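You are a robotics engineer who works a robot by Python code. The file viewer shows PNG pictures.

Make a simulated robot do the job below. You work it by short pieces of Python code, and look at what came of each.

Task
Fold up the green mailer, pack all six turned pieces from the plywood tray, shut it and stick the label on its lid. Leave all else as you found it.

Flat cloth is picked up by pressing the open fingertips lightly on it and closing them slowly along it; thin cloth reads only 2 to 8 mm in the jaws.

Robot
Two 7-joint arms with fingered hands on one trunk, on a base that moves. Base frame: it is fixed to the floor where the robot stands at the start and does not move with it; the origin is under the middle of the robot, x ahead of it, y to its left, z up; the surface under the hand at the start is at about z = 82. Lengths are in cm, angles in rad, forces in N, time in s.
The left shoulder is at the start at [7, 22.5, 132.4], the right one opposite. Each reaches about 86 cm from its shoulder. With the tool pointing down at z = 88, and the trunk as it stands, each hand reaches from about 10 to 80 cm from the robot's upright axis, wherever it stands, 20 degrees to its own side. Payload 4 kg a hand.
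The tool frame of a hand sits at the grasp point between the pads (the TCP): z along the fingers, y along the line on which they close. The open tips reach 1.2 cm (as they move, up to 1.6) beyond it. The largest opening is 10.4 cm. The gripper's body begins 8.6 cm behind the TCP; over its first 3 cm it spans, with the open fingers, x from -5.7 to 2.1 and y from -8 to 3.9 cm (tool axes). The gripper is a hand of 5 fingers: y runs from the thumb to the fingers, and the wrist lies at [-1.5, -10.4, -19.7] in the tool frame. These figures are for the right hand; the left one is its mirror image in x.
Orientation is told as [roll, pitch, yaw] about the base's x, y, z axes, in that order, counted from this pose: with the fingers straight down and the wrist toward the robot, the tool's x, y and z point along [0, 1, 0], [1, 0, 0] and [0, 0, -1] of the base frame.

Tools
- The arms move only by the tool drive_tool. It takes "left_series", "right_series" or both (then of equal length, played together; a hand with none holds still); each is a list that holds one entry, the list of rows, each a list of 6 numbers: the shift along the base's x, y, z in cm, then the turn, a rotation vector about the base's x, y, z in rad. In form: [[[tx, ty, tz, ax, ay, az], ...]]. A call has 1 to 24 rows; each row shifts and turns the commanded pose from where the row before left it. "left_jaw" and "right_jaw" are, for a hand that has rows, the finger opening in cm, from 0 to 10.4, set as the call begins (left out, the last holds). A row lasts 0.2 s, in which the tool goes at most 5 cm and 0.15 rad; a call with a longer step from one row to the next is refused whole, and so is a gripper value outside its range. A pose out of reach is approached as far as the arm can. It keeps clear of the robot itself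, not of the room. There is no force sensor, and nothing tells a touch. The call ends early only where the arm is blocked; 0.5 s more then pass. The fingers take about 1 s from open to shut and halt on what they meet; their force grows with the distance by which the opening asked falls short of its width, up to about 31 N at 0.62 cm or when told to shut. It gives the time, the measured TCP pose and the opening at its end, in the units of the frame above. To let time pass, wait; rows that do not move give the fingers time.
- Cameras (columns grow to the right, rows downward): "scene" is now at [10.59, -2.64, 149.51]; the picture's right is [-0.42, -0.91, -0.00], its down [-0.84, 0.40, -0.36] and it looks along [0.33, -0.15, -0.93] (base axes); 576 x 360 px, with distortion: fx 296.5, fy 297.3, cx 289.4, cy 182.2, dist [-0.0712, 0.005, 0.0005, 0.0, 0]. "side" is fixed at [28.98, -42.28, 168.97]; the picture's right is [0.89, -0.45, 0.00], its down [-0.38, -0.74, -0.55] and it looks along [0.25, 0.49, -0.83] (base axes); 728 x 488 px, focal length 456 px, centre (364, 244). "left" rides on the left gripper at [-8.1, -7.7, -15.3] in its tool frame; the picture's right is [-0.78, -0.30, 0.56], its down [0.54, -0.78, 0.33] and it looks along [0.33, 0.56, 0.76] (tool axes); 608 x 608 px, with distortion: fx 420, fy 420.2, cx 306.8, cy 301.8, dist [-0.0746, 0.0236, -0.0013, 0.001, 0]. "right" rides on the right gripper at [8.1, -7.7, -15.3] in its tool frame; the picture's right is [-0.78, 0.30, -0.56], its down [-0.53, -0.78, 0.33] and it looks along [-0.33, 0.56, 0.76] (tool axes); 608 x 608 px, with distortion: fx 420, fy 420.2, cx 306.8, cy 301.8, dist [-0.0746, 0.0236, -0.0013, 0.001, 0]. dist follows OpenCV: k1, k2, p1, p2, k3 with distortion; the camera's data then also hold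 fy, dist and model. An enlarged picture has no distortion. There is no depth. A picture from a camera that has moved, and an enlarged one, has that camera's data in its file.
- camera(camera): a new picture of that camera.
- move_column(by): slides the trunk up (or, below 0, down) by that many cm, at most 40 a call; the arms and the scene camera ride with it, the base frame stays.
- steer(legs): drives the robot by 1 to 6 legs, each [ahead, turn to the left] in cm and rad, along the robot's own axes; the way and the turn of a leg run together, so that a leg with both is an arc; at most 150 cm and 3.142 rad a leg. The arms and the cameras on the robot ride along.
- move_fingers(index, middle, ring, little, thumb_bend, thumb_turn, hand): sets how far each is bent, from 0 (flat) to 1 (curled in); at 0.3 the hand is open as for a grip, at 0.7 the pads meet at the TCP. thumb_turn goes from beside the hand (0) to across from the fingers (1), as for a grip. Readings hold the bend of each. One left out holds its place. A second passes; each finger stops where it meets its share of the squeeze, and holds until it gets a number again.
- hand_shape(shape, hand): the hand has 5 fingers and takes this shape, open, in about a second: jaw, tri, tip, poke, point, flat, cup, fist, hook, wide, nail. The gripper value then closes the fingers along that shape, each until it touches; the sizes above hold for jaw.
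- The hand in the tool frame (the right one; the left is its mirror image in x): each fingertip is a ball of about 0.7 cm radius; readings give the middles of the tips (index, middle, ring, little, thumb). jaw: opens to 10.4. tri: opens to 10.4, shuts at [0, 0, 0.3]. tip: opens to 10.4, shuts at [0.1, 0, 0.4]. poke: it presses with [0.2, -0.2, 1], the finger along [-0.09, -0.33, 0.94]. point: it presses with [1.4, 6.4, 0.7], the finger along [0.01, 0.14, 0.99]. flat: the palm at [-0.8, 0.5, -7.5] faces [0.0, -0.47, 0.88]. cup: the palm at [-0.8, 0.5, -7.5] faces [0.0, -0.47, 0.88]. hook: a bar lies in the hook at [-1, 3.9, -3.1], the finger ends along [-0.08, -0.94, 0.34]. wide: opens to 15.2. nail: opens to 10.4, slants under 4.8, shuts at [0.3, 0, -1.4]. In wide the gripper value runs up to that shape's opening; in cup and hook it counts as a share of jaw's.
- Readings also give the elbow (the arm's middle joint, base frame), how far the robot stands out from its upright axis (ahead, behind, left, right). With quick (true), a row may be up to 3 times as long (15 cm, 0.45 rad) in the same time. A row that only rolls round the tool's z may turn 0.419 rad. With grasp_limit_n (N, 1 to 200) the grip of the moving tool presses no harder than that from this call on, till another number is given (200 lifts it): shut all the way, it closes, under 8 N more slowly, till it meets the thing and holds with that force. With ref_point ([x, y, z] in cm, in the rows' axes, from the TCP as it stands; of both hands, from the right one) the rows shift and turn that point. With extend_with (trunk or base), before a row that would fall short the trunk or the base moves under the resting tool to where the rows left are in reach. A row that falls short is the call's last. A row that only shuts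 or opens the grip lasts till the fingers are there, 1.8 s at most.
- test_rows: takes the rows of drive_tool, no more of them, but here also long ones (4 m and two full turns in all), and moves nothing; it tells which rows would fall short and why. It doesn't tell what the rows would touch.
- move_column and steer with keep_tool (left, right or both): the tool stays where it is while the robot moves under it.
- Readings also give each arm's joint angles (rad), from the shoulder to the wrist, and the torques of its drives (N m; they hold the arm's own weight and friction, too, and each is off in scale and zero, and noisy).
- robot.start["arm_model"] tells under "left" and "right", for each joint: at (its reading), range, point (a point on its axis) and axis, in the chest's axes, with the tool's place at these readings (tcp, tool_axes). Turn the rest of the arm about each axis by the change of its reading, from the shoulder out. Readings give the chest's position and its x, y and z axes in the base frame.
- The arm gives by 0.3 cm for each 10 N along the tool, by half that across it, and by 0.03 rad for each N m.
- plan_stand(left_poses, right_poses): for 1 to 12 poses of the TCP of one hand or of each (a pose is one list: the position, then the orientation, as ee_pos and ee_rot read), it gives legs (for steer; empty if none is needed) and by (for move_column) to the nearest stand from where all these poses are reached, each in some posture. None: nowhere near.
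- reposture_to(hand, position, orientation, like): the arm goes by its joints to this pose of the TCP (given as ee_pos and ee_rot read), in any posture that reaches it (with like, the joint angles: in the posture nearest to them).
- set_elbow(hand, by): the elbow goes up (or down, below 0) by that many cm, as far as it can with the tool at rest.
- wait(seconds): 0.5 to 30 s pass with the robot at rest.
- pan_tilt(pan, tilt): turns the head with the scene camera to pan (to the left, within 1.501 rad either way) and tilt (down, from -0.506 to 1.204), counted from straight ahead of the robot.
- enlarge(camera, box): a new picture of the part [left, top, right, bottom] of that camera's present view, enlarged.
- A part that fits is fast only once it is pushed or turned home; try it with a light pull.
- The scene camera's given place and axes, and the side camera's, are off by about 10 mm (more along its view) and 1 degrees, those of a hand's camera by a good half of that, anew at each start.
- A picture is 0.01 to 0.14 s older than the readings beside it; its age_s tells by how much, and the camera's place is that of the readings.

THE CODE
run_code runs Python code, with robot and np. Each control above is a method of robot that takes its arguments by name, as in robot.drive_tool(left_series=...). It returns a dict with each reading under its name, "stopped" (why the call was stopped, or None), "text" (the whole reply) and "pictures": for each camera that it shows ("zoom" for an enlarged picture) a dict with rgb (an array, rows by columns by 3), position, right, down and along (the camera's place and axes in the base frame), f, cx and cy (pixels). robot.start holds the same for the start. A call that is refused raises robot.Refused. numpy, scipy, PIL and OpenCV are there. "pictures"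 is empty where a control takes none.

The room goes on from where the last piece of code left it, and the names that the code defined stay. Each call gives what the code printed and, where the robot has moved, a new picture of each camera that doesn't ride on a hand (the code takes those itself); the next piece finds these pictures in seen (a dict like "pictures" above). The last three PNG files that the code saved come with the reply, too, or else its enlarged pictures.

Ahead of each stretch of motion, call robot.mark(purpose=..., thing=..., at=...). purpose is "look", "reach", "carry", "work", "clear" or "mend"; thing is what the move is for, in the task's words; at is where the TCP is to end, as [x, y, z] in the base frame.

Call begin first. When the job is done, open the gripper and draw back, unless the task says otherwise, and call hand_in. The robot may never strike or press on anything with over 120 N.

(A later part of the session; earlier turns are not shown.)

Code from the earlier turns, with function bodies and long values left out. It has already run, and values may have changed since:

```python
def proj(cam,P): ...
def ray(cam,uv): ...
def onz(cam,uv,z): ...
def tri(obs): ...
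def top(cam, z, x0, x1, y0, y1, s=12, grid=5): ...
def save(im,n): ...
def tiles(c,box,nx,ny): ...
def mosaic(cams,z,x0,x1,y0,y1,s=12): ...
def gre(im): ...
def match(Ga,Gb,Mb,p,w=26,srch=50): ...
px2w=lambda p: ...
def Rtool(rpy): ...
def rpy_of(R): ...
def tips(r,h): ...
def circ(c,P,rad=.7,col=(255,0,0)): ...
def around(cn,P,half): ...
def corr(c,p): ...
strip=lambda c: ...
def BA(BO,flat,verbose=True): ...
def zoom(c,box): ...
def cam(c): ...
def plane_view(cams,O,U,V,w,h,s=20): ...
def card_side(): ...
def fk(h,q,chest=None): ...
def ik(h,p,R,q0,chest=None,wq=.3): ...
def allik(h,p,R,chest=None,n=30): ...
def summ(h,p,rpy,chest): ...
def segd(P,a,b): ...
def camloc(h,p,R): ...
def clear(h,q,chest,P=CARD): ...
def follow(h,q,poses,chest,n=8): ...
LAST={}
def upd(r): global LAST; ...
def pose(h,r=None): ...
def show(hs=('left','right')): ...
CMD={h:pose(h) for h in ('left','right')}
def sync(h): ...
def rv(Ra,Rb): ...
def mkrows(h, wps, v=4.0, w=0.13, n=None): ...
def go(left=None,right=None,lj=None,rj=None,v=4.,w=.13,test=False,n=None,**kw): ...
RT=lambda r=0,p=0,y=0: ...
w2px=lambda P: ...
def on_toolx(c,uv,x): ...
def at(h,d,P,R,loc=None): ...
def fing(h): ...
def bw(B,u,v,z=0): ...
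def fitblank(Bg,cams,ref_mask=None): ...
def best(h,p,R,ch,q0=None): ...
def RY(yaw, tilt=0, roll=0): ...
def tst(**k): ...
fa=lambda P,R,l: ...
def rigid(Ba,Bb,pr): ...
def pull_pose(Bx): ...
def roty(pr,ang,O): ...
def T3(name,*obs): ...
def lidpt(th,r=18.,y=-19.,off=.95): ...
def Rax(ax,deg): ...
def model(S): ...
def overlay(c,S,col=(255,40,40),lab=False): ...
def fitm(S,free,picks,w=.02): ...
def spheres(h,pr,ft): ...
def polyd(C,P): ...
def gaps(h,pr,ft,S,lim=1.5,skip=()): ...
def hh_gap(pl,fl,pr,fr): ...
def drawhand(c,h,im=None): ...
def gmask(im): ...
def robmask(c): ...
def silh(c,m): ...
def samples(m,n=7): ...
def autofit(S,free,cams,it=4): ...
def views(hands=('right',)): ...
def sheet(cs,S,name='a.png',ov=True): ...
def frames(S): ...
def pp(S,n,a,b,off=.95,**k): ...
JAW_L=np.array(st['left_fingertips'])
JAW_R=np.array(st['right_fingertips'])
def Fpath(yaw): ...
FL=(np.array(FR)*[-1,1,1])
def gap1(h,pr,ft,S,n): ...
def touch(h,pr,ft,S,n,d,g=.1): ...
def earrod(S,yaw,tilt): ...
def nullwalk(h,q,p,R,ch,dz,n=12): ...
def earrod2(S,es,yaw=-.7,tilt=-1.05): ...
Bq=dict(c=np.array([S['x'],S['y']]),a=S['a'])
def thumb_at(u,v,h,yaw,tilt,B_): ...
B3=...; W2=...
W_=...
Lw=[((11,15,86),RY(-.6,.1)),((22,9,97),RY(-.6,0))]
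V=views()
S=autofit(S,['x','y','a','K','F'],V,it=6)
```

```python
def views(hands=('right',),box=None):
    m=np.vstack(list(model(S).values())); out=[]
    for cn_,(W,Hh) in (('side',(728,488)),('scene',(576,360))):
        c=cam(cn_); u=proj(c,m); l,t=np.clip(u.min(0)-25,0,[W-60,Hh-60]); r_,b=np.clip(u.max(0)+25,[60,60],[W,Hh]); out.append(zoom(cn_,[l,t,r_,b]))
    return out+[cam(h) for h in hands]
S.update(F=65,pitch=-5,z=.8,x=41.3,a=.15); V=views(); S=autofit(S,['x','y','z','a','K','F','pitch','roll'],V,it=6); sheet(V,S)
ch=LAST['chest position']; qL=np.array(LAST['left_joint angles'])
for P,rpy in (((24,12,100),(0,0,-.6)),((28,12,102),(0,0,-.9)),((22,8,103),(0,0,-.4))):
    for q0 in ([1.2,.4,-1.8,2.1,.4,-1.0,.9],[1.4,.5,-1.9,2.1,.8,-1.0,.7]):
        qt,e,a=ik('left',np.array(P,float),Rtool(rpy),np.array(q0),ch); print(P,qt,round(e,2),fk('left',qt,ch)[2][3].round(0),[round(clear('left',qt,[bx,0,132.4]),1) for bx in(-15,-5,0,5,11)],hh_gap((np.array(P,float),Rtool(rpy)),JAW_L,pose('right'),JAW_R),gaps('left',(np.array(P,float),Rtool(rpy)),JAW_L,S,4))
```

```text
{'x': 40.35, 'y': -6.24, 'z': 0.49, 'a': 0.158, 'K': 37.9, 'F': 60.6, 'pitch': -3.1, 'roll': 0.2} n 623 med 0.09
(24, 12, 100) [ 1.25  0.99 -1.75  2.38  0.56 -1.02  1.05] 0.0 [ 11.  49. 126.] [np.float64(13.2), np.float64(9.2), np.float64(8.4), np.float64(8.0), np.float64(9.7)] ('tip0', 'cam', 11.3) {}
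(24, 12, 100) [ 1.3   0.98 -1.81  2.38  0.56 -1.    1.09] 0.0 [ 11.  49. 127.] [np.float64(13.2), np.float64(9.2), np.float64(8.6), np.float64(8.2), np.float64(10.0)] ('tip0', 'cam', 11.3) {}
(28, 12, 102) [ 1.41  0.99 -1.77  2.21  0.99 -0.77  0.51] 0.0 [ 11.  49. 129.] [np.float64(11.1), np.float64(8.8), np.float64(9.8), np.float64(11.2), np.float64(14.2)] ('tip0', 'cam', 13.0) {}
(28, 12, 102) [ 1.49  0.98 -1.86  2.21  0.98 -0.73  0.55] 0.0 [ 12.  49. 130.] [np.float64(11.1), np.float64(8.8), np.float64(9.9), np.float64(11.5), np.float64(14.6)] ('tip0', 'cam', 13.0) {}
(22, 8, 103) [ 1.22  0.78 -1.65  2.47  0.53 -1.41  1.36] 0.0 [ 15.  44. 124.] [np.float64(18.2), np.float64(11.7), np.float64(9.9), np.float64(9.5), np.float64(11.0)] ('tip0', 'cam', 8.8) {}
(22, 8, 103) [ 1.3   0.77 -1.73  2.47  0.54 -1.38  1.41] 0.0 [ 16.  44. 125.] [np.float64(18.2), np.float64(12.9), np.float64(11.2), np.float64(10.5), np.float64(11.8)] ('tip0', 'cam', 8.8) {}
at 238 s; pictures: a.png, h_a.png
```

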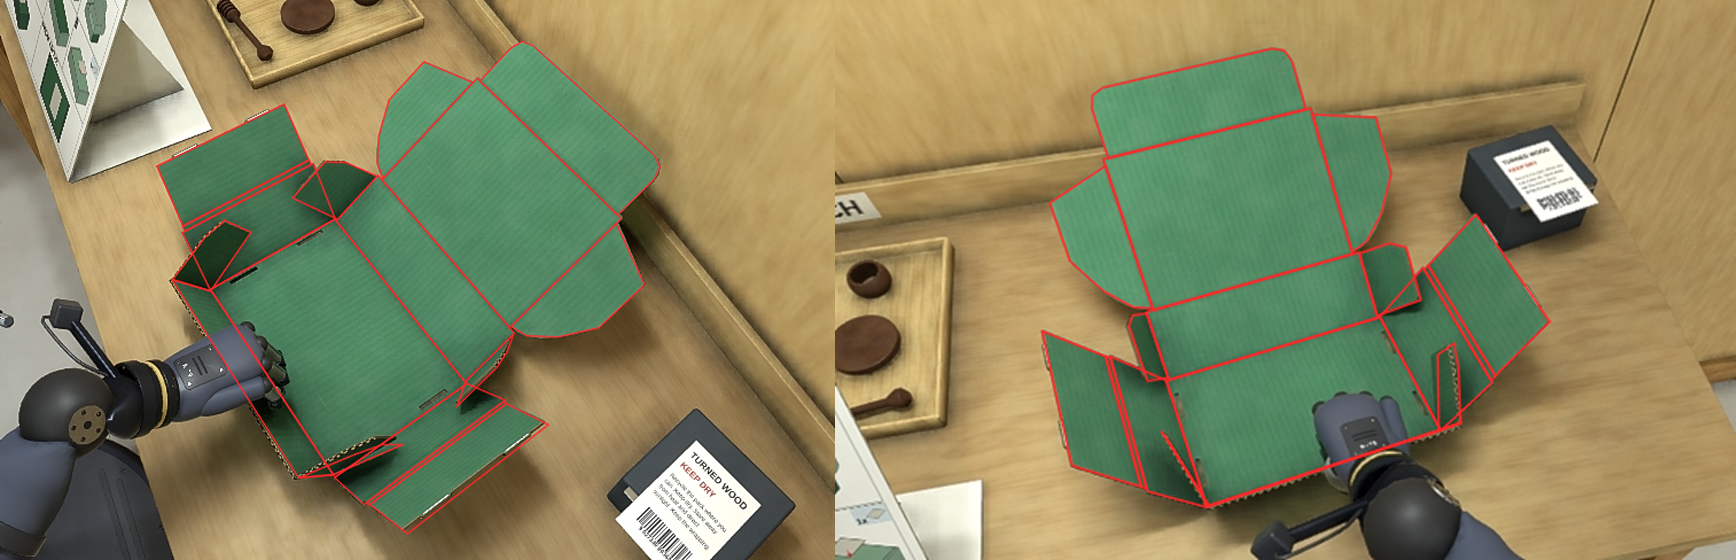

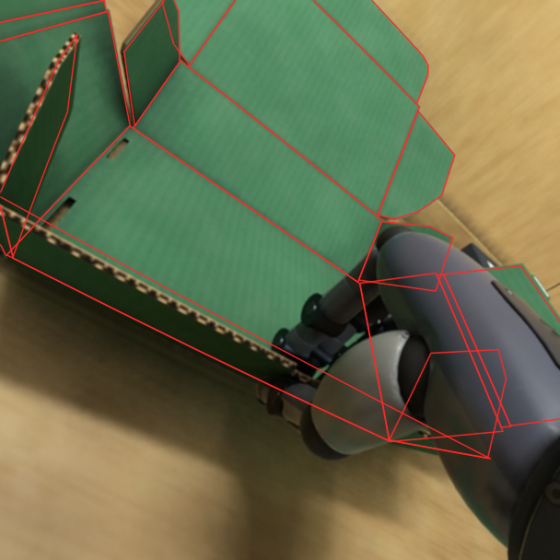

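```python
P=(27,12,101); rpy=(0,0,-.8); qt,e,a=ik('left',np.array(P,float),Rtool(rpy),np.array([1.35,.99,-1.77,2.25,.85,-.85,.7]),ch); print(qt)
for t in np.linspace(0,1,9):
    qq=qL+(qt-qL)*t; p_,R_,_=fk('left',qq,ch); print(p_.round(0),round(clear('left',qq,ch),1),hh_gap((p_,R_),FL,pose('right'),JAW_R),gaps('left',(p_,R_),FL,S,4))
```

```text
[ 1.35  0.99 -1.76  2.26  0.83 -0.83  0.7 ]
[ 3. 17. 81.] 15.7 ('tip0', 'cam', 17.1) {}
[ 7. 12. 85.] 15.9 ('tip0', 'cam', 9.8) {}
[ 9.  8. 88.] 15.9 ('tip0', 'cam', 4.5) {}
[11.  6. 91.] 14.8 ('tip0', 'cam', 1.2) {}
[12.  6. 93.] 13.5 ('tip0', 'cam', -0.5) {}
[14.  6. 94.] 12.7 ('tip0', 'cam', -2.5) {}
[17.  8. 95.] 12.4 ('tip0', 'cam', 0.7) {}
[22. 10. 98.] 12.3 ('tip4', 'cam', 5.9) {}
[ 27.  12. 101.] 11.5 ('th', 'cam', 11.3) {}
at 238 s; pictures: none, as the robot has not moved
```

```python
Rh=RY(.09-.15,.3)
W_=[((33.5,-4.2,86.0),Rh),((43,-3.9,86.0),Rh)]
robot.mark(purpose="carry",thing="green mailer, towards the bench's back rail",at=[43,-3.9,86])
go(right=W_,v=1.5,w=.06); fing('right')
S.update(x=52.5,y=-3,a=.02,z=0,pitch=0,roll=0,K=50); V=views(); S=autofit(S,['x','y','a','K','F','Ld','T','pitch'],V,it=6); sheet(V,S); print(model(S)['T'][3:5])
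```

```text
right at [42.99 -3.64 85.86] [-0.01 -0.29 -0.06] err [-0.01  0.26 -0.14] [-0.01  0.01 -0.  ] w 0.02
right tips tool [[0.64, -0.42, 0.2], [-1.14, -0.34, 0.17], [-2.68, -0.4, -0.16], [-4.21, 0.19, -1.15], [0.1, -1.54, 0.09]] 
   world [[42.68, -2.98, 85.54], [42.65, -4.76, 85.61], [42.4, -6.29, 85.92], [42.59, -7.82, 87.05], [41.55, -3.46, 85.33]] 
   torq [11.22, -2.52, 2.24, 6.42, -0.8, 0.7, 0.05]
{'x': 52.56, 'y': -4.25, 'a': -0.125, 'K': 58.2, 'F': 61.2, 'Ld': -4.0, 'T': 1.4, 'pitch': 0.2} n 578 med 0.12
[[ 77.67 -17.08 108.4 ]
 [ 80.06   1.97 108.4 ]]
at 241 s; pictures: scene, side, a.png, h_a.png
```

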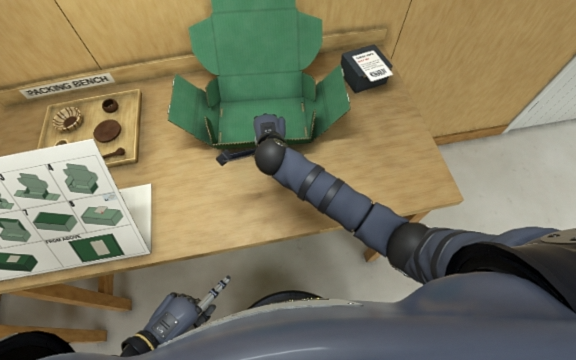

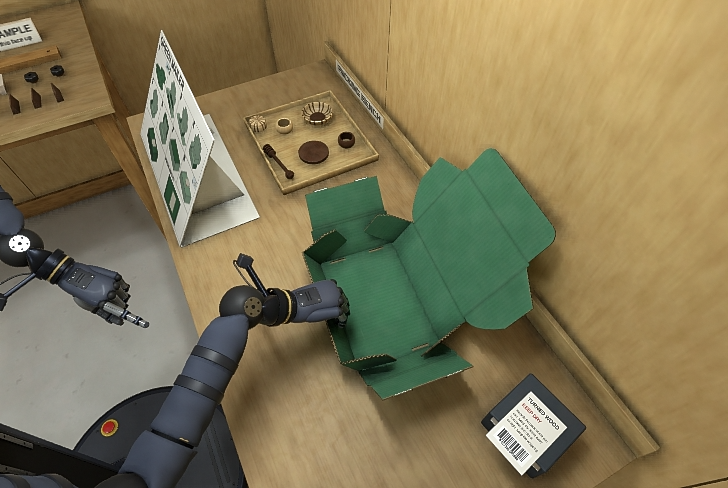

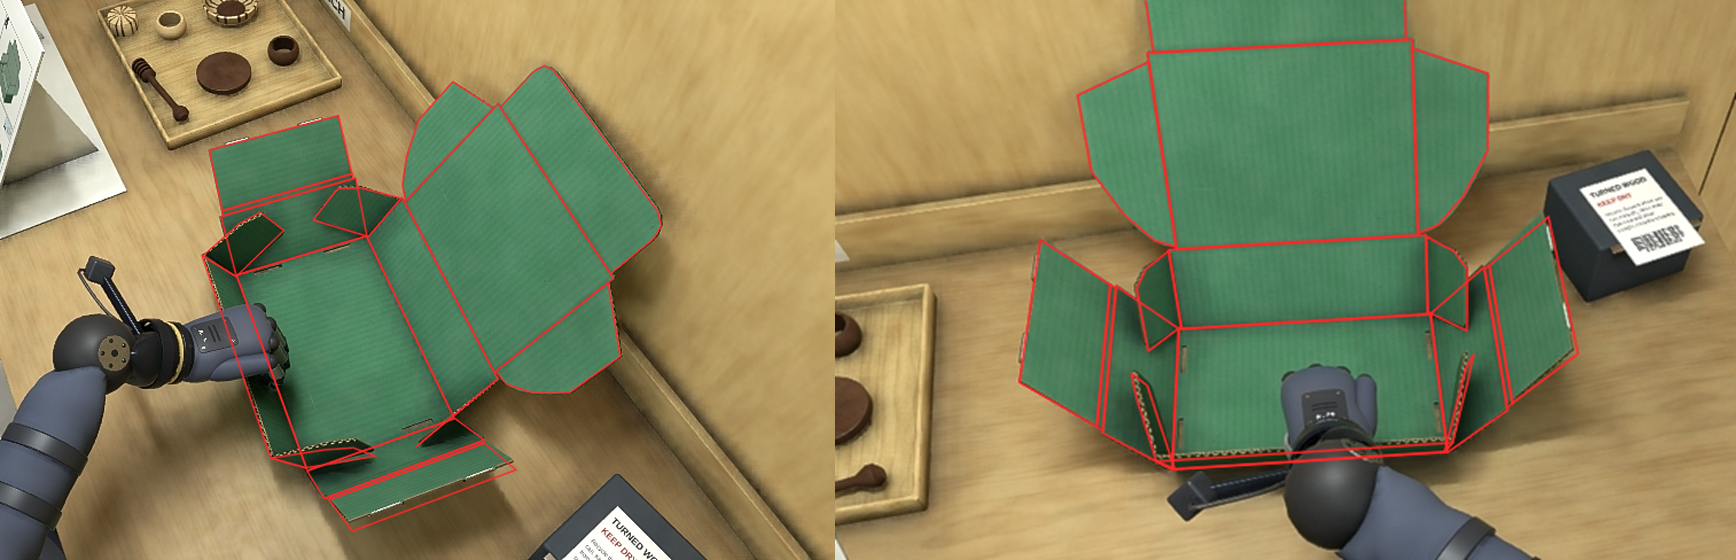

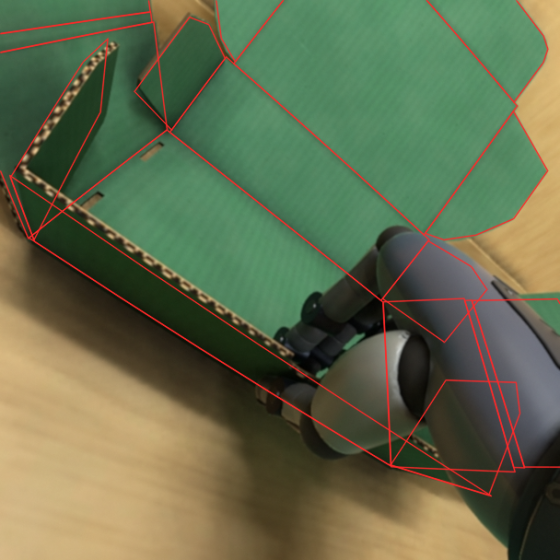

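```python
Rh=RY(.06,.3)
robot.mark(purpose="carry",thing="green mailer, towards the bench's back rail",at=[55.5,-3.9,86.1])
go(right=[((46,-3.9,86.0),Rh),((55.5,-3.9,86.1),Rh)],v=1.6,w=.06)
ch=LAST['chest position']; qL=np.array(LAST['left_joint angles'])
P=(28,16,103); rpy=(0,0,-.85); qt,e,a=ik('left',np.array(P,float),Rtool(rpy),np.array([1.35,.99,-1.77,2.25,.85,-.85,.7]),ch); print(qt,[round(clear('left',qt,[bx,0,132.4]),1) for bx in(-15,-5,0,5,11)])
ok=True
for t in np.linspace(0,1,9):
    qq=qL+(qt-qL)*t; p_,R_,_=fk('left',qq,ch); c_,g_=clear('left',qq,ch),hh_gap((p_,R_),FL,pose('right'),JAW_R); ok&=c_>5 and g_[2]>3; print(p_.round(0),round(c_,1),g_)
if ok:
    robot.mark(purpose="reach",thing="left side wall of the green mailer",at=list(P))
    upd(robot.reposture_to(hand='left',position=list(P),orientation=list(rpy),like=[float(x) for x in qt])); sync('left'); show()
S.update(x=65,y=-3.3,a=0,K=78,F=66); V=views(); S=autofit(S,['x','y','a','K','F','Ld','T','SR','SL'],V,it=6); sheet(V,S)
```

```text
right at [55.53 -3.92 86.05] [-0.01 -0.3   0.06] err [ 0.03 -0.02 -0.05] [-0.01  0.    0.  ] w 0.02
[ 1.43  1.12 -1.76  2.23  1.06 -0.75  0.43] [np.float64(8.5), np.float64(6.4), np.float64(8.0), np.float64(10.9), np.float64(14.2)]
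[ 3. 17. 81.] 15.7 ('tip0', 'wrist', 33.3)
[ 8. 13. 85.] 15.0 ('tip0', 'wrist', 27.0)
[10. 10. 88.] 14.5 ('tip0', 'wrist', 22.7)
[13.  9. 91.] 13.3 ('tip0', 'wrist', 19.8)
[15.  8. 93.] 12.0 ('tip0', 'wrist', 17.6)
[17.  9. 95.] 10.9 ('tip0', 'wrist', 15.4)
[20. 11. 97.] 10.3 ('tip0', 'wrist', 12.8)
[24. 13. 99.] 9.6 ('tip0', 'wrist', 10.6)
[ 28.  16. 103.] 8.3 ('tip0', 'cam', 8.9)
left [28.05, 16.0, 102.91] [0.0, 0.001, -0.849] w 5.27 fingers elbow [7.81, 51.63, 129.16] q [ 1.37  1.13 -1.7   2.23  1.06 -0.78  0.41]
right [55.48, -3.93, 86.07] [-0.008, -0.296, 0.064] w 0.02 jaw elbow [13.76, -22.07, 107.31] q [ 0.67  0.02 -0.76  0.93 -0.22 -0.69  0.87]
chest [-14.81, 0.11, 132.51] card clearance 8.2 t 246.8
{'x': 65.03, 'y': -3.25, 'a': 0.0, 'K': 79.8, 'F': 64.3, 'Ld': -3.0, 'T': 1.2, 'SR': 53.5, 'SL': 54.1} n 480 med 0.09
at 247 s; pictures: scene, side, a.png, h_a.png
```

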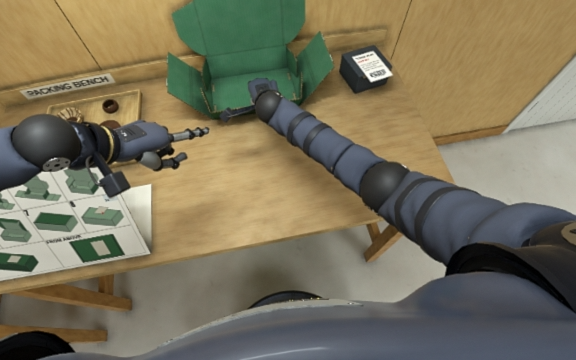

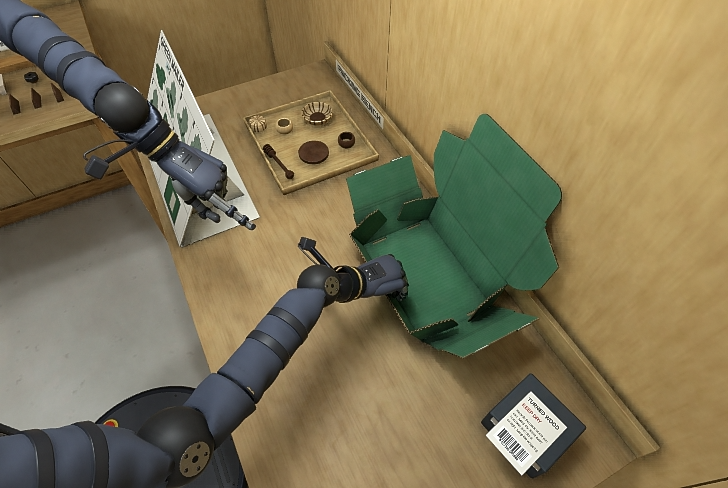

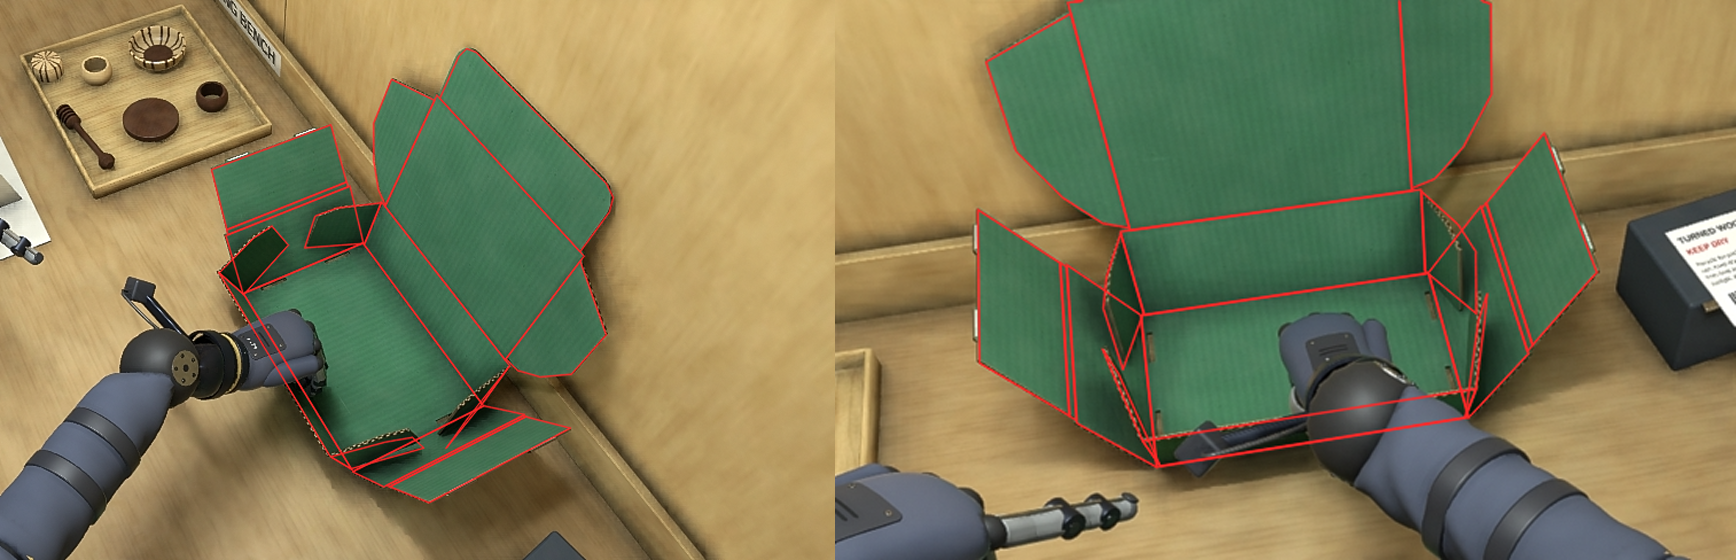

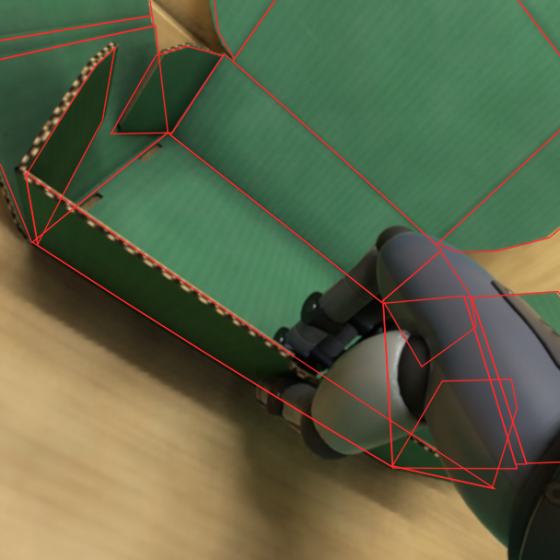

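```python
robot.mark(purpose="reach",thing="left side wall of the green mailer",at=[54,16,103])
upd(robot.hand_shape(shape='jaw',hand='left'))
r=upd(robot.steer(legs=[[26,0]],keep_tool='right')); print(r['robot x, y, heading']); sync('left'); show(); print(pose('right')[0]-CMD['right'][0])
upd(robot.pan_tilt(pan=0.0,tilt=0.98))
V=views(); S.update(eKR=80,eFR=80); S=autofit(S,['x','y','a','K','F','Ld','T','SR','SL'],V); sheet(V,S)
```

```text
[12.04, -0.18, -0.003]
left [54.58, 16.04, 102.98] [0.002, 0.002, -0.85] w 9.73 jaw elbow [34.26, 51.48, 128.75] q [ 1.37  1.13 -1.7   2.23  1.07 -0.78  0.41]
right [56.05, -3.79, 86.09] [-0.009, -0.297, 0.062] w 0.02 jaw elbow [21.01, -30.38, 100.36] q [ 0.03  0.28 -0.86  1.89 -0.55 -1.09  0.99]
chest [11.74, 0.02, 132.25] card clearance 14.0 t 254.0
[ 0.55  0.11 -0.01]
{'x': 65.58, 'y': -3.21, 'a': 0.004, 'K': 80.8, 'F': 65.4, 'Ld': -3.0, 'T': 0.9, 'SR': 53.3, 'SL': 53.4} n 568 med 0.1
at 258 s; pictures: scene, side, a.png, h_a.png
```

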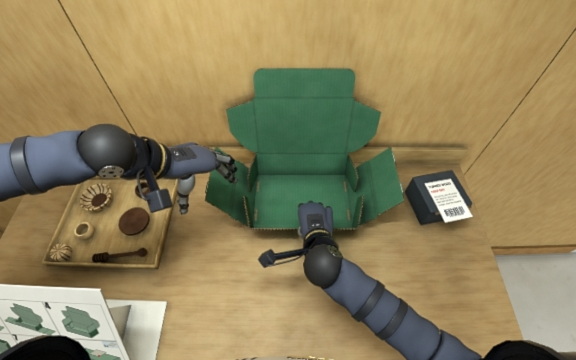

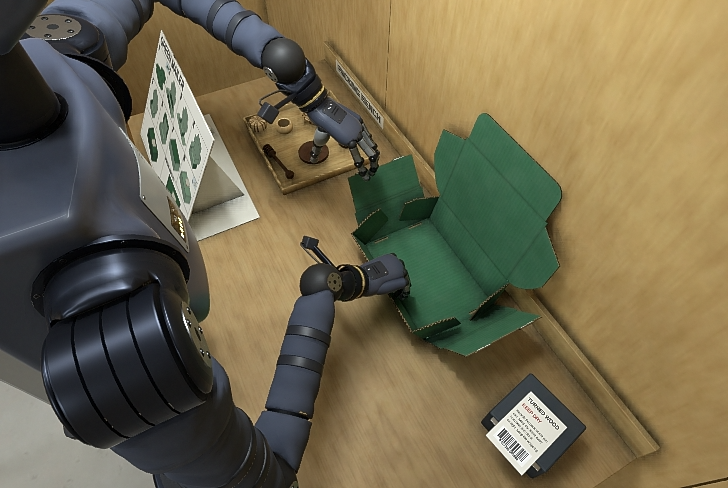

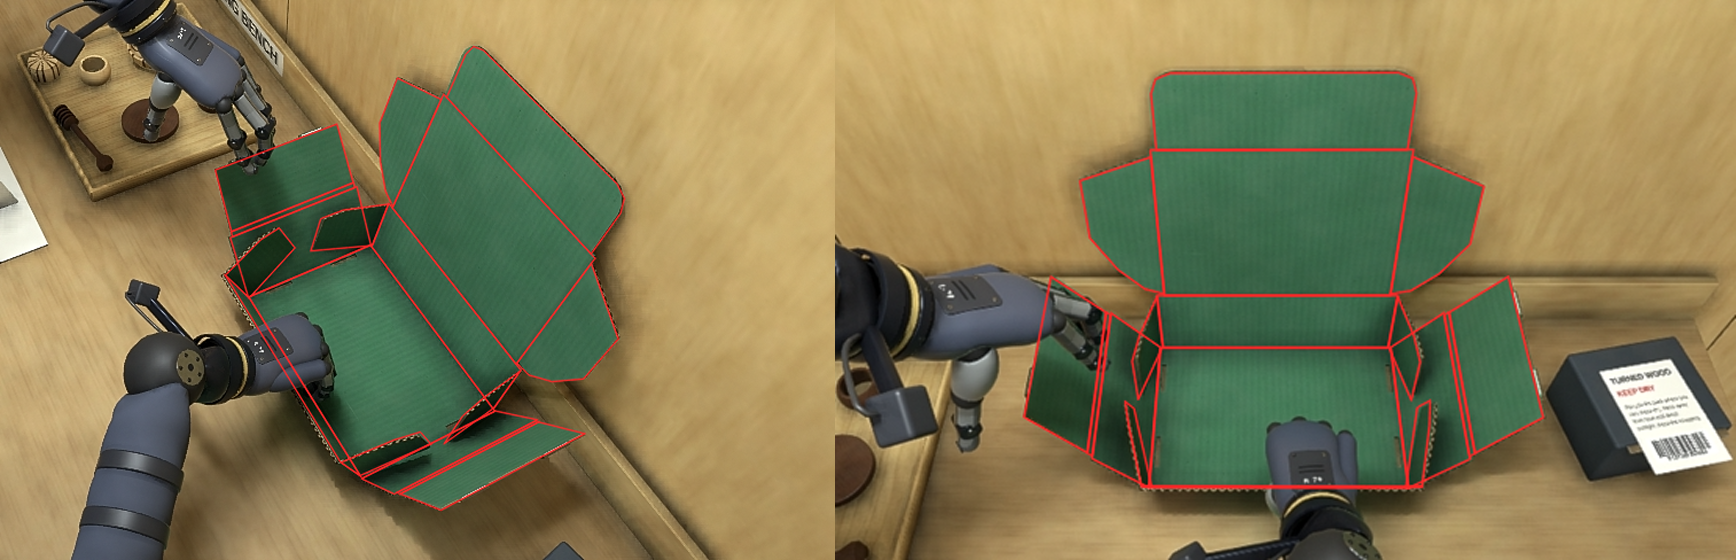

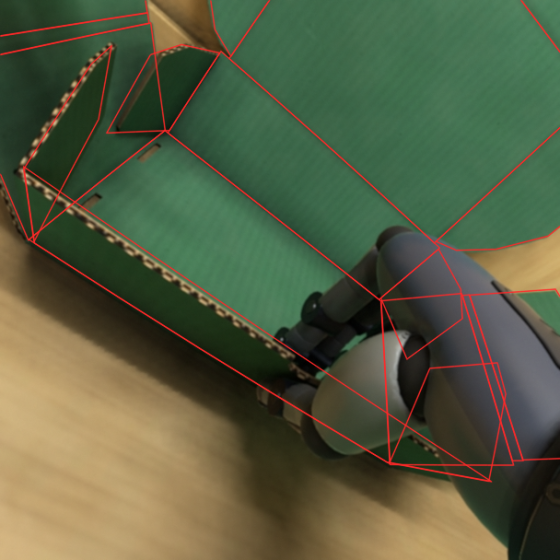

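```python
sync('right')
PIN=np.array([.1,-.95,.15])
def hold(x,z,tilt,y=-3.85): return fa((x,y,z),RY(.06,tilt),PIN)
print(pose('right')[0]+pose('right')[1]@PIN)
robot.mark(purpose="work",thing="front and back walls of the green mailer: stand them up against the rail",at=list(hold(60.6,85.7,.03)[0]))
go(right=[hold(58.5,85.75,.2),hold(60.3,85.75,.05)],v=.9,w=.05); fing('right')
S.update(x=69.4,K=87,F=82,Ld=-1,eKR=86,eFR=86,eKL=86,eFL=86); V=views(); S=autofit(S,['x','y','a','K','F','Ld','SR','SL'],V); sheet(V,S,ov=True)
```

```text
[55.18 -3.74 85.66]
right at [60.97 -3.9  86.02] [-0.   -0.05  0.06] err [-0.28 -0.01  0.07] [-0.  0. -0.] w 0.02
right tips tool [[0.43, -0.37, 0.25], [-1.06, -0.44, 0.19], [-2.73, -0.34, -0.27], [-4.21, 0.19, -1.15], [-0.03, -1.6, 0.17]] 
   world [[60.59, -3.49, 85.75], [60.6, -4.98, 85.81], [60.78, -6.64, 86.28], [61.35, -8.09, 87.19], [59.38, -4.02, 85.77]] 
   torq [10.98, -2.03, 2.83, 5.74, -0.96, 0.89, -0.06]
{'x': 69.41, 'y': -3.29, 'a': 0.002, 'K': 87.9, 'F': 82.0, 'Ld': -2.3, 'SR': 53.5, 'SL': 54.1} n 485 med 0.08
at 263 s; pictures: scene, side, a.png, h_a.png
```

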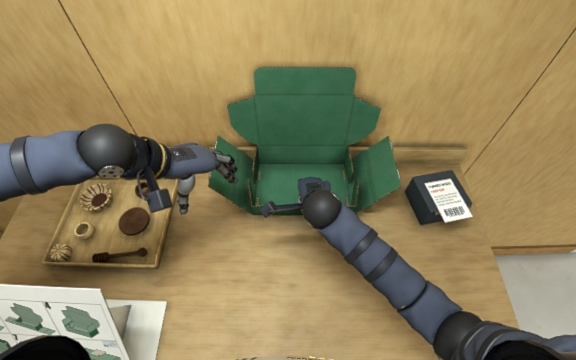

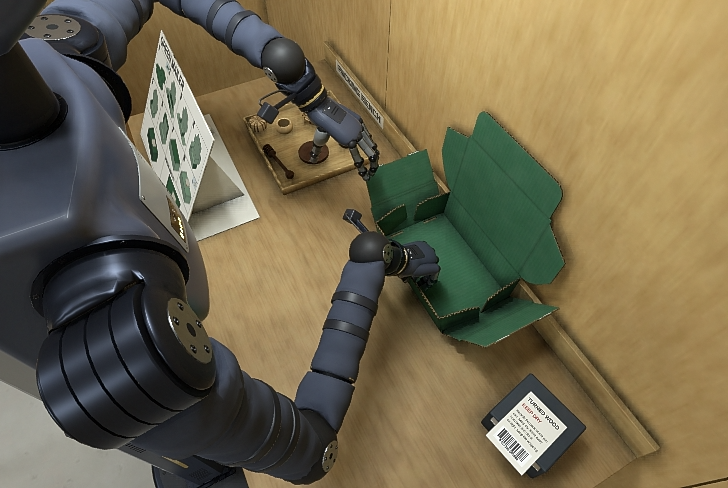

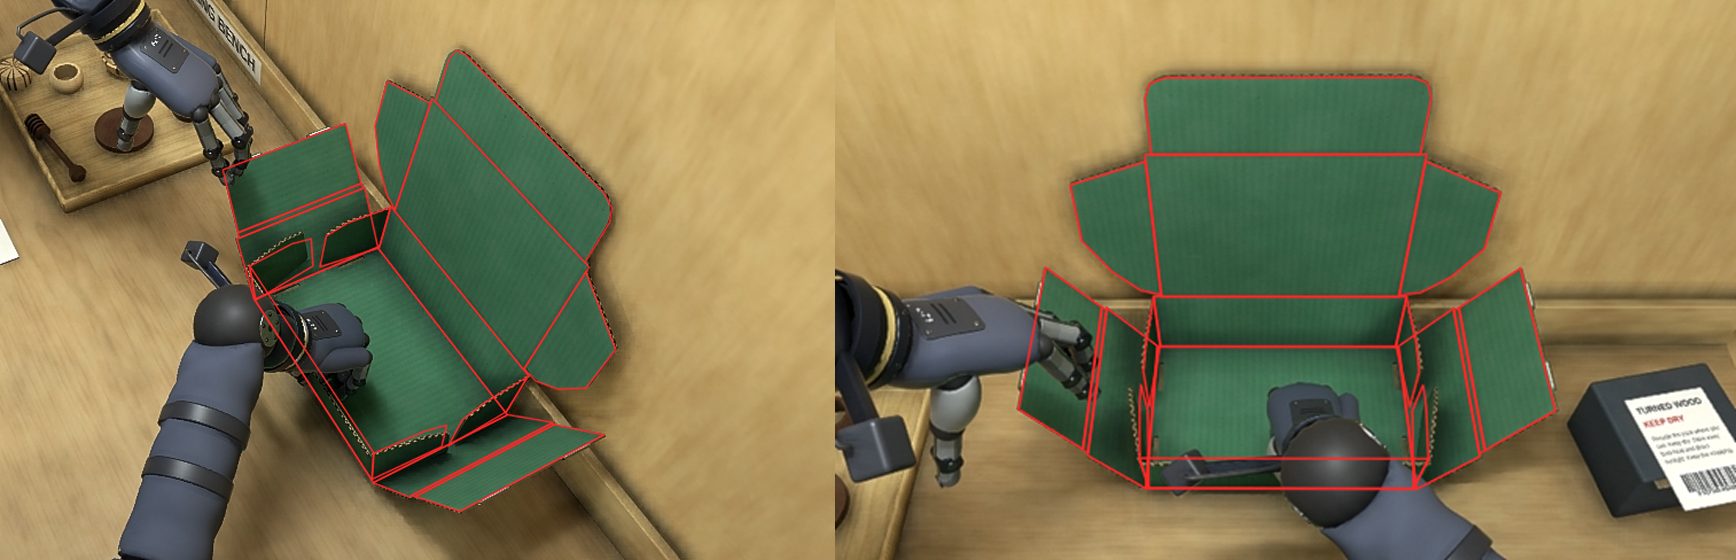

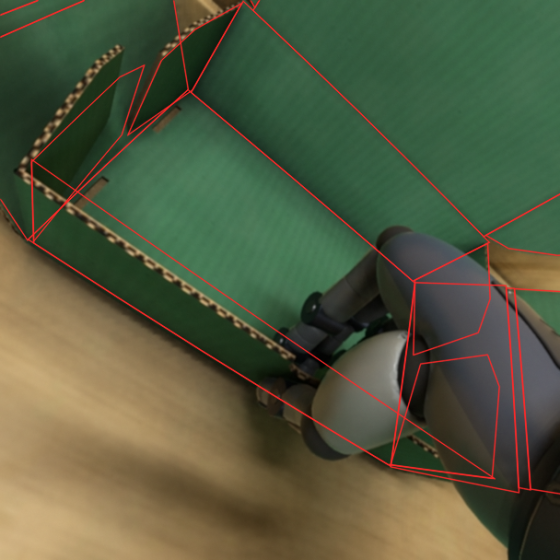

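```python
Bq=dict(c=np.array([69.45,-3.29]),a=0.003)
RL=RY(-np.pi/2+Bq['a'])
J7=np.array([[-.64,4.1,.4],[1.09,4.2,.4],[2.8,4.25,0],[4.25,4.3,-1.35],[0,-4.25,.35]])
def Lmid(v,h,u=-.2,R=None,ft=J7): return fa(bw(Bq,u,v,h),RL if R is None else R,ft[1])
Lw=[((62,22,102.5),RY(-1.3)),Lmid(26.5,17),Lmid(26.0,11.0)]
print([gaps('left',p_,J7,S,3) for p_ in Lw]); tst(left=Lw)
o=follow('left',np.array(LAST['left_joint angles']),Lw,LAST['chest position'],2)[1::2]; print([round(clear('left',q,LAST['chest position']),1) for q,e,_ in o],o[-1][0])
robot.mark(purpose="reach",thing="left side wall of the green mailer",at=list(Lw[-1][0]))
go(left=Lw,right=[hold(61.15,85.55,-.15)],lj=7); show(); fing('left'); fing('right')
S.update(F=88); V=views(('left','right')); S=autofit(S,['x','y','a','K','Ld','SR','SL'],V); sheet(V,S)
```

```text
[{}, {}, {'iL': ('f1', 1.3)}]
['every row is in reach']
[np.float64(13.5), np.float64(12.3), np.float64(10.1)] [ 1.15  0.81 -1.45  1.13  2.06 -1.14 -1.49]
left at [68.09 26.92 93.69] [-0.01 -0.   -1.57] err [0.02 0.01 0.04] [-0.    0.01 -0.  ] w 6.97
right at [61.93 -3.86 85.88] [0.   0.15 0.06] err [-0.19  0.03  0.32] [ 0. -0. -0.] w 0.02
left [68.09, 26.92, 93.69] [-0.006, -0.004, -1.568] w 6.97 jaw elbow [41.11, 45.0, 123.94] q [ 1.22  0.81 -1.58  1.11  2.15 -1.11 -1.52]
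right [61.93, -3.86, 85.88] [0.003, 0.147, 0.06] w 0.02 jaw elbow [32.6, -27.52, 102.86] q [ 0.39  0.19 -0.79  1.61  0.08 -1.38  0.74]
chest [11.5, -0.05, 132.44] card clearance 11.4 t 267.2
left tips tool [[-0.65, 4.23, 0.42], [1.12, 4.2, 0.41], [2.78, 4.26, 0.04], [4.3, 4.35, -1.34], [0.01, -4.29, 0.3]] 
   world [[67.45, 22.69, 93.29], [69.22, 22.72, 93.29], [70.88, 22.67, 93.65], [72.41, 22.59, 95.02], [68.09, 31.21, 93.37]] 
   torq [16.32, 4.69, 5.61, 1.47, 0.71, 0.24, 0.08]
right tips tool [[0.43, -0.37, 0.25], [-1.05, -0.39, 0.3], [-2.67, -0.49, -0.24], [-4.21, 0.19, -1.15], [-0.03, -1.6, 0.17]] 
   world [[61.5, -3.45, 85.69], [61.56, -4.93, 85.64], [61.64, -6.55, 86.18], [62.54, -8.04, 86.98], [60.33, -3.99, 85.95]] 
   torq [10.75, -0.37, 2.75, 3.51, -0.66, 0.52, -0.2]
{'x': 69.63, 'y': -3.24, 'a': 0.005, 'K': 89.4, 'Ld': -1.3, 'SR': 53.4, 'SL': 54.2} n 549 med 0.08
at 267 s; pictures: scene, side, a.png, h_a.png
```

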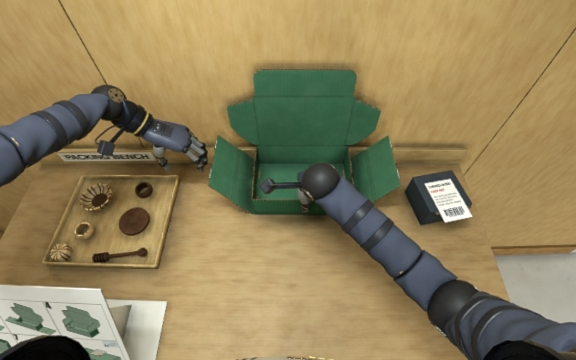

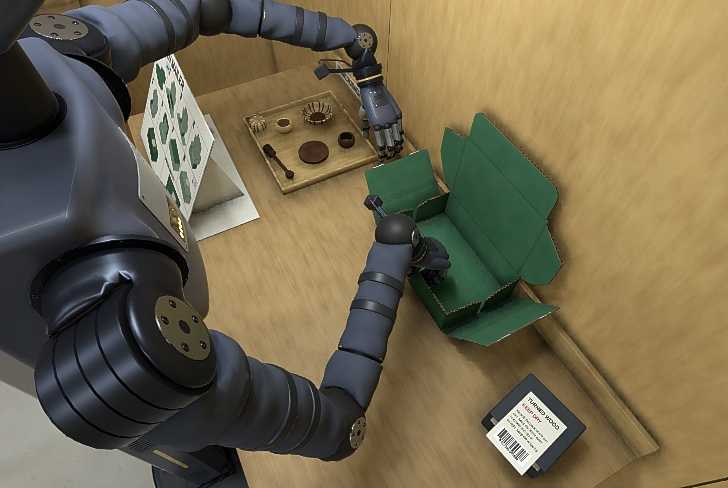

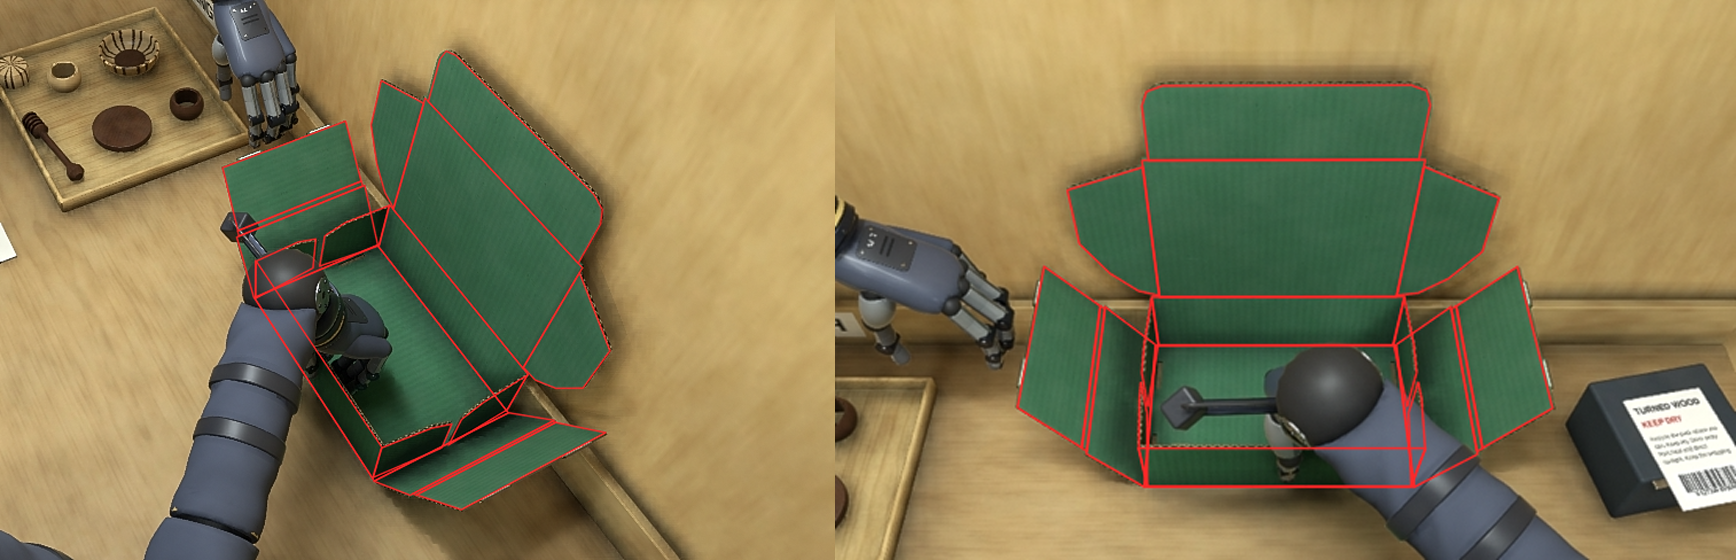

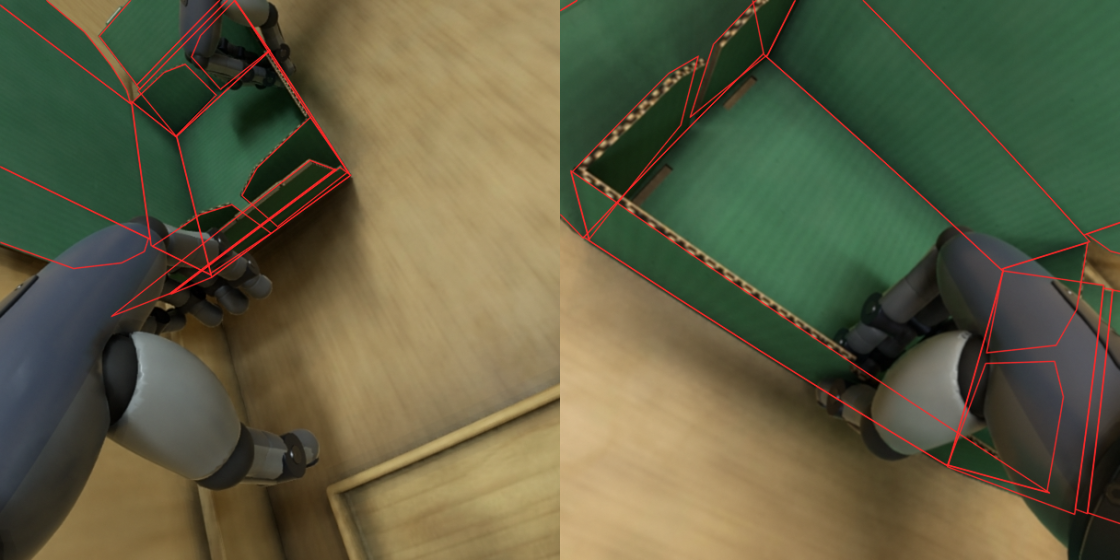

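```python
print(S); print(Bq); print(J7); print(RL)
show()
```

```text
{'x': np.float64(69.63420073827083), 'y': np.float64(-3.242163647224938), 'a': np.float64(0.004660496978321305), 'K': np.float64(89.37081550354804), 'dR': np.float64(10.621614380259167), 'Ld': np.float64(-1.3407521191119107), 'dL': np.float64(1.050481295653427), 'pitch': np.float64(0.22626169582297245), 'T': np.float64(0.9153060198651585), 'eKR': 86, 'F': 88, 'eFR': 86, 'roll': 0, 'SR': np.float64(53.429421972177394), 'pR': 0, 'eKL': 86, 'eFL': 86, 'SL': np.float64(54.153304569215486), 'z': 0}
{'c': array([69.45, -3.29]), 'a': 0.003}
[[-0.64  4.1   0.4 ]
 [ 1.09  4.2   0.4 ]
 [ 2.8   4.25  0.  ]
 [ 4.25  4.3  -1.35]
 [ 0.   -4.25  0.35]]
[[ 1.  0.  0.]
 [ 0. -1.  0.]
 [ 0.  0. -1.]]
left [68.09, 26.92, 93.69] [-0.006, -0.004, -1.568] w 6.97 jaw elbow [41.11, 45.0, 123.94] q [ 1.22  0.81 -1.58  1.11  2.15 -1.11 -1.52]
right [61.93, -3.86, 85.88] [0.003, 0.147, 0.06] w 0.02 jaw elbow [32.6, -27.52, 102.86] q [ 0.39  0.19 -0.79  1.61  0.08 -1.38  0.74]
chest [11.5, -0.05, 132.44] card clearance 11.4 t 267.2
at 267 s; pictures: none, as the robot has not moved
```

```python
V=views(('left','right'))
sheet(V,S,ov=False)
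```

```text
at 267 s; pictures: a.png, h_a.png
```

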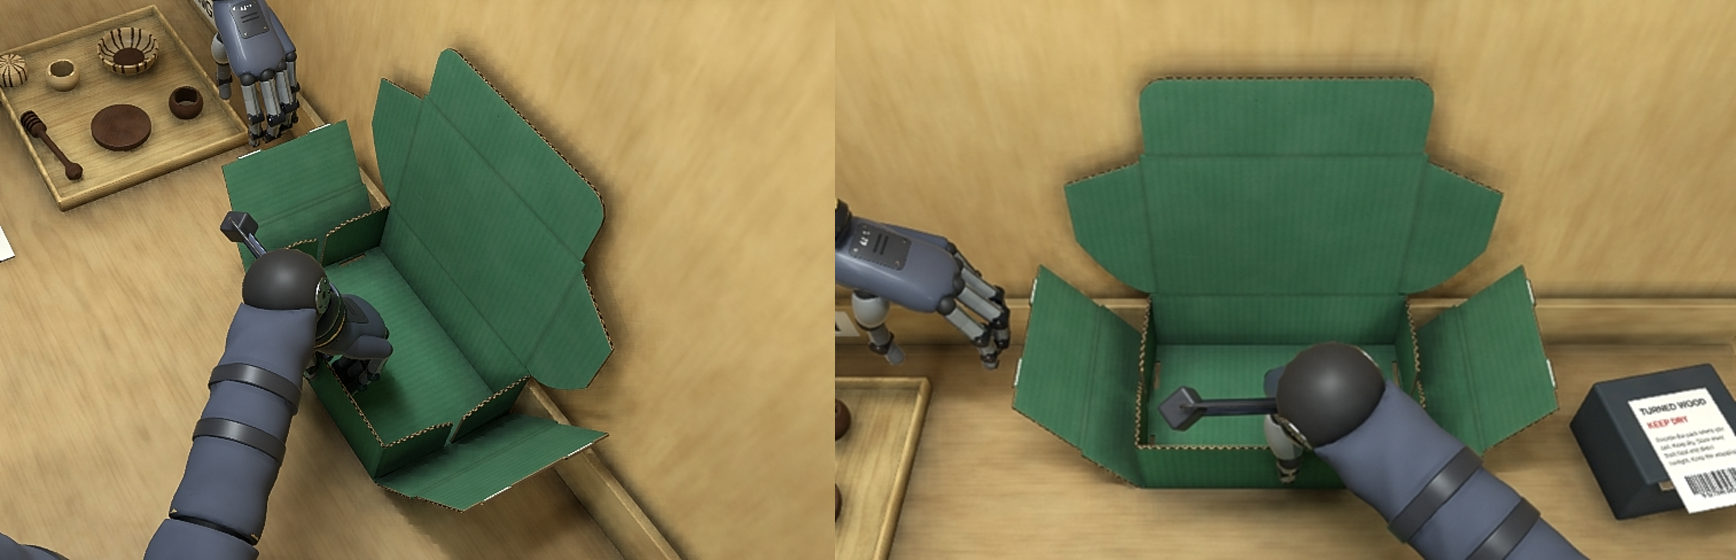

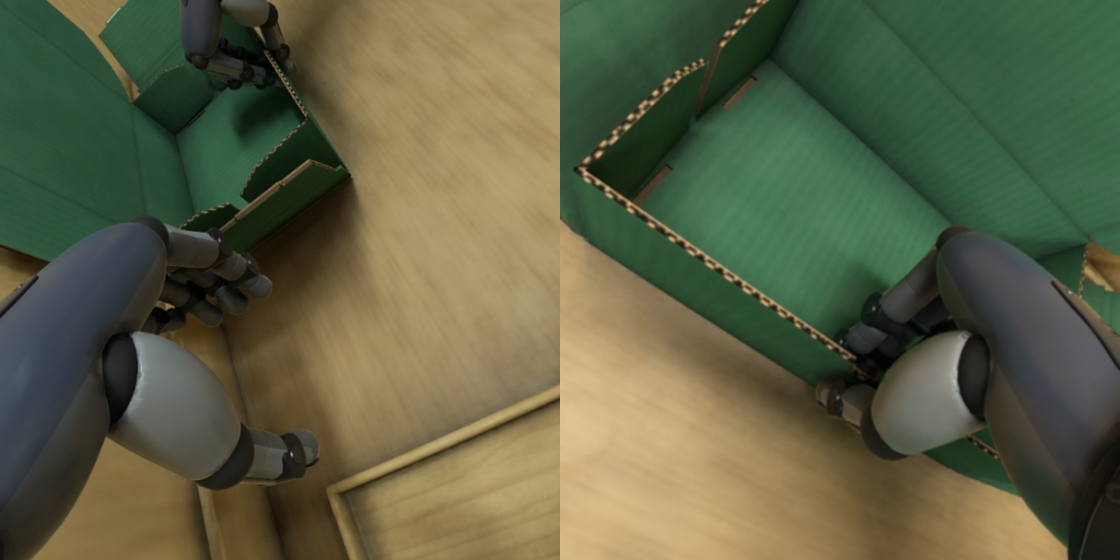

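```python
Bq={'c':np.array([S['x'],S['y']]),'a':S['a']}
def needphi(h,pr,ft,S,side='L',start=0):
    for ph in np.arange(start,181,1.):
        S2={**S,'S'+side:90,'p'+side:ph/2,'i'+side:ph/2}
        C,r,nm=spheres(h,pr,ft); P=model(S2)['i'+side]
        d=polyd(C,P)-r-.1
        if d.min()>0: 
            return ph,nm[d.argmin()]
    return None
path=[(23.6,11.2),(21.5,12.8),(18,14),(14.5,14.2),(11.5,13.8),(9,12.4),(7.3,10.4),(6.6,8.2),(6.7,6),(7.5,4.2),(8.6,3.2)]
fr=np.array(LAST['right_fingertips']); pr=pose('right'); ph=0
for v,h in path:
    p=Lmid(v,h)
    sl=54
    while sl<90 and min(gap1('left',p,J7,{**S,'SL':sl},'iL'),gap1('left',p,J7,{**S,'SL':sl},'SL'))<0: sl+=1
    if sl>=90:
        ph,nm=needphi('left',p,J7,S,start=ph)
    else: nm=''
    S2={**S,'SL':sl,'pL':ph/2,'iL':ph/2}
    print((v,h),p[0].round(1),sl,ph,nm,gaps('left',p,J7,S2,lim=1.2),hh_gap(p,J7,pr,fr))
tst(left=[Lmid(v,h) for v,h in path])
```

```text
(23.6, 11.2) [68.2 24.6 93.9] 59 0  {'iL': ('f1', 0.0)} ('f0', 'cam', 17.3)
(21.5, 12.8) [68.2 22.5 95.4] 67 0  {'iL': ('f1', 0.1)} ('f0', 'cam', 15.3)
(18, 14) [68.2 19.  96.6] 54 0  {} ('f0', 'cam', 12.7)
(14.5, 14.2) [68.3 15.5 96.9] 54 0  {'iL': ('tip4', 0.6)} ('f0', 'cam', 10.8)
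(11.5, 13.8) [68.3 12.5 96.4] 54 0  {} ('f0', 'cam', 9.8)
(9, 12.4) [68.3 10.  95.1] 54 0  {} ('f0', 'palm', 7.4)
(7.3, 10.4) [68.3  8.3 93.1] 54 0  {} ('f0', 'palm', 5.3)
(6.6, 8.2) [68.3  7.6 90.9] 54 0  {} ('f0', 'f0', 4.3)
(6.7, 6) [68.3  7.7 88.6] 54 0  {'eFL': ('tip4', 1.0), 'SL': ('tip4', 1.1)} ('f0', 'f0', 4.2)
(7.5, 4.2) [68.3  8.5 86.9] 90 136.0 tip0 {'iL': ('tip0', 0.0)} ('f0', 'f0', 5.1)
(8.6, 3.2) [68.3  9.6 85.9] 90 150.0 tip0 {'pL': ('palm', 1.1), 'iL': ('tip0', 0.0)} ('f0', 'f0', 6.2)
['every row is in reach']
at 267 s; pictures: scene, side
```

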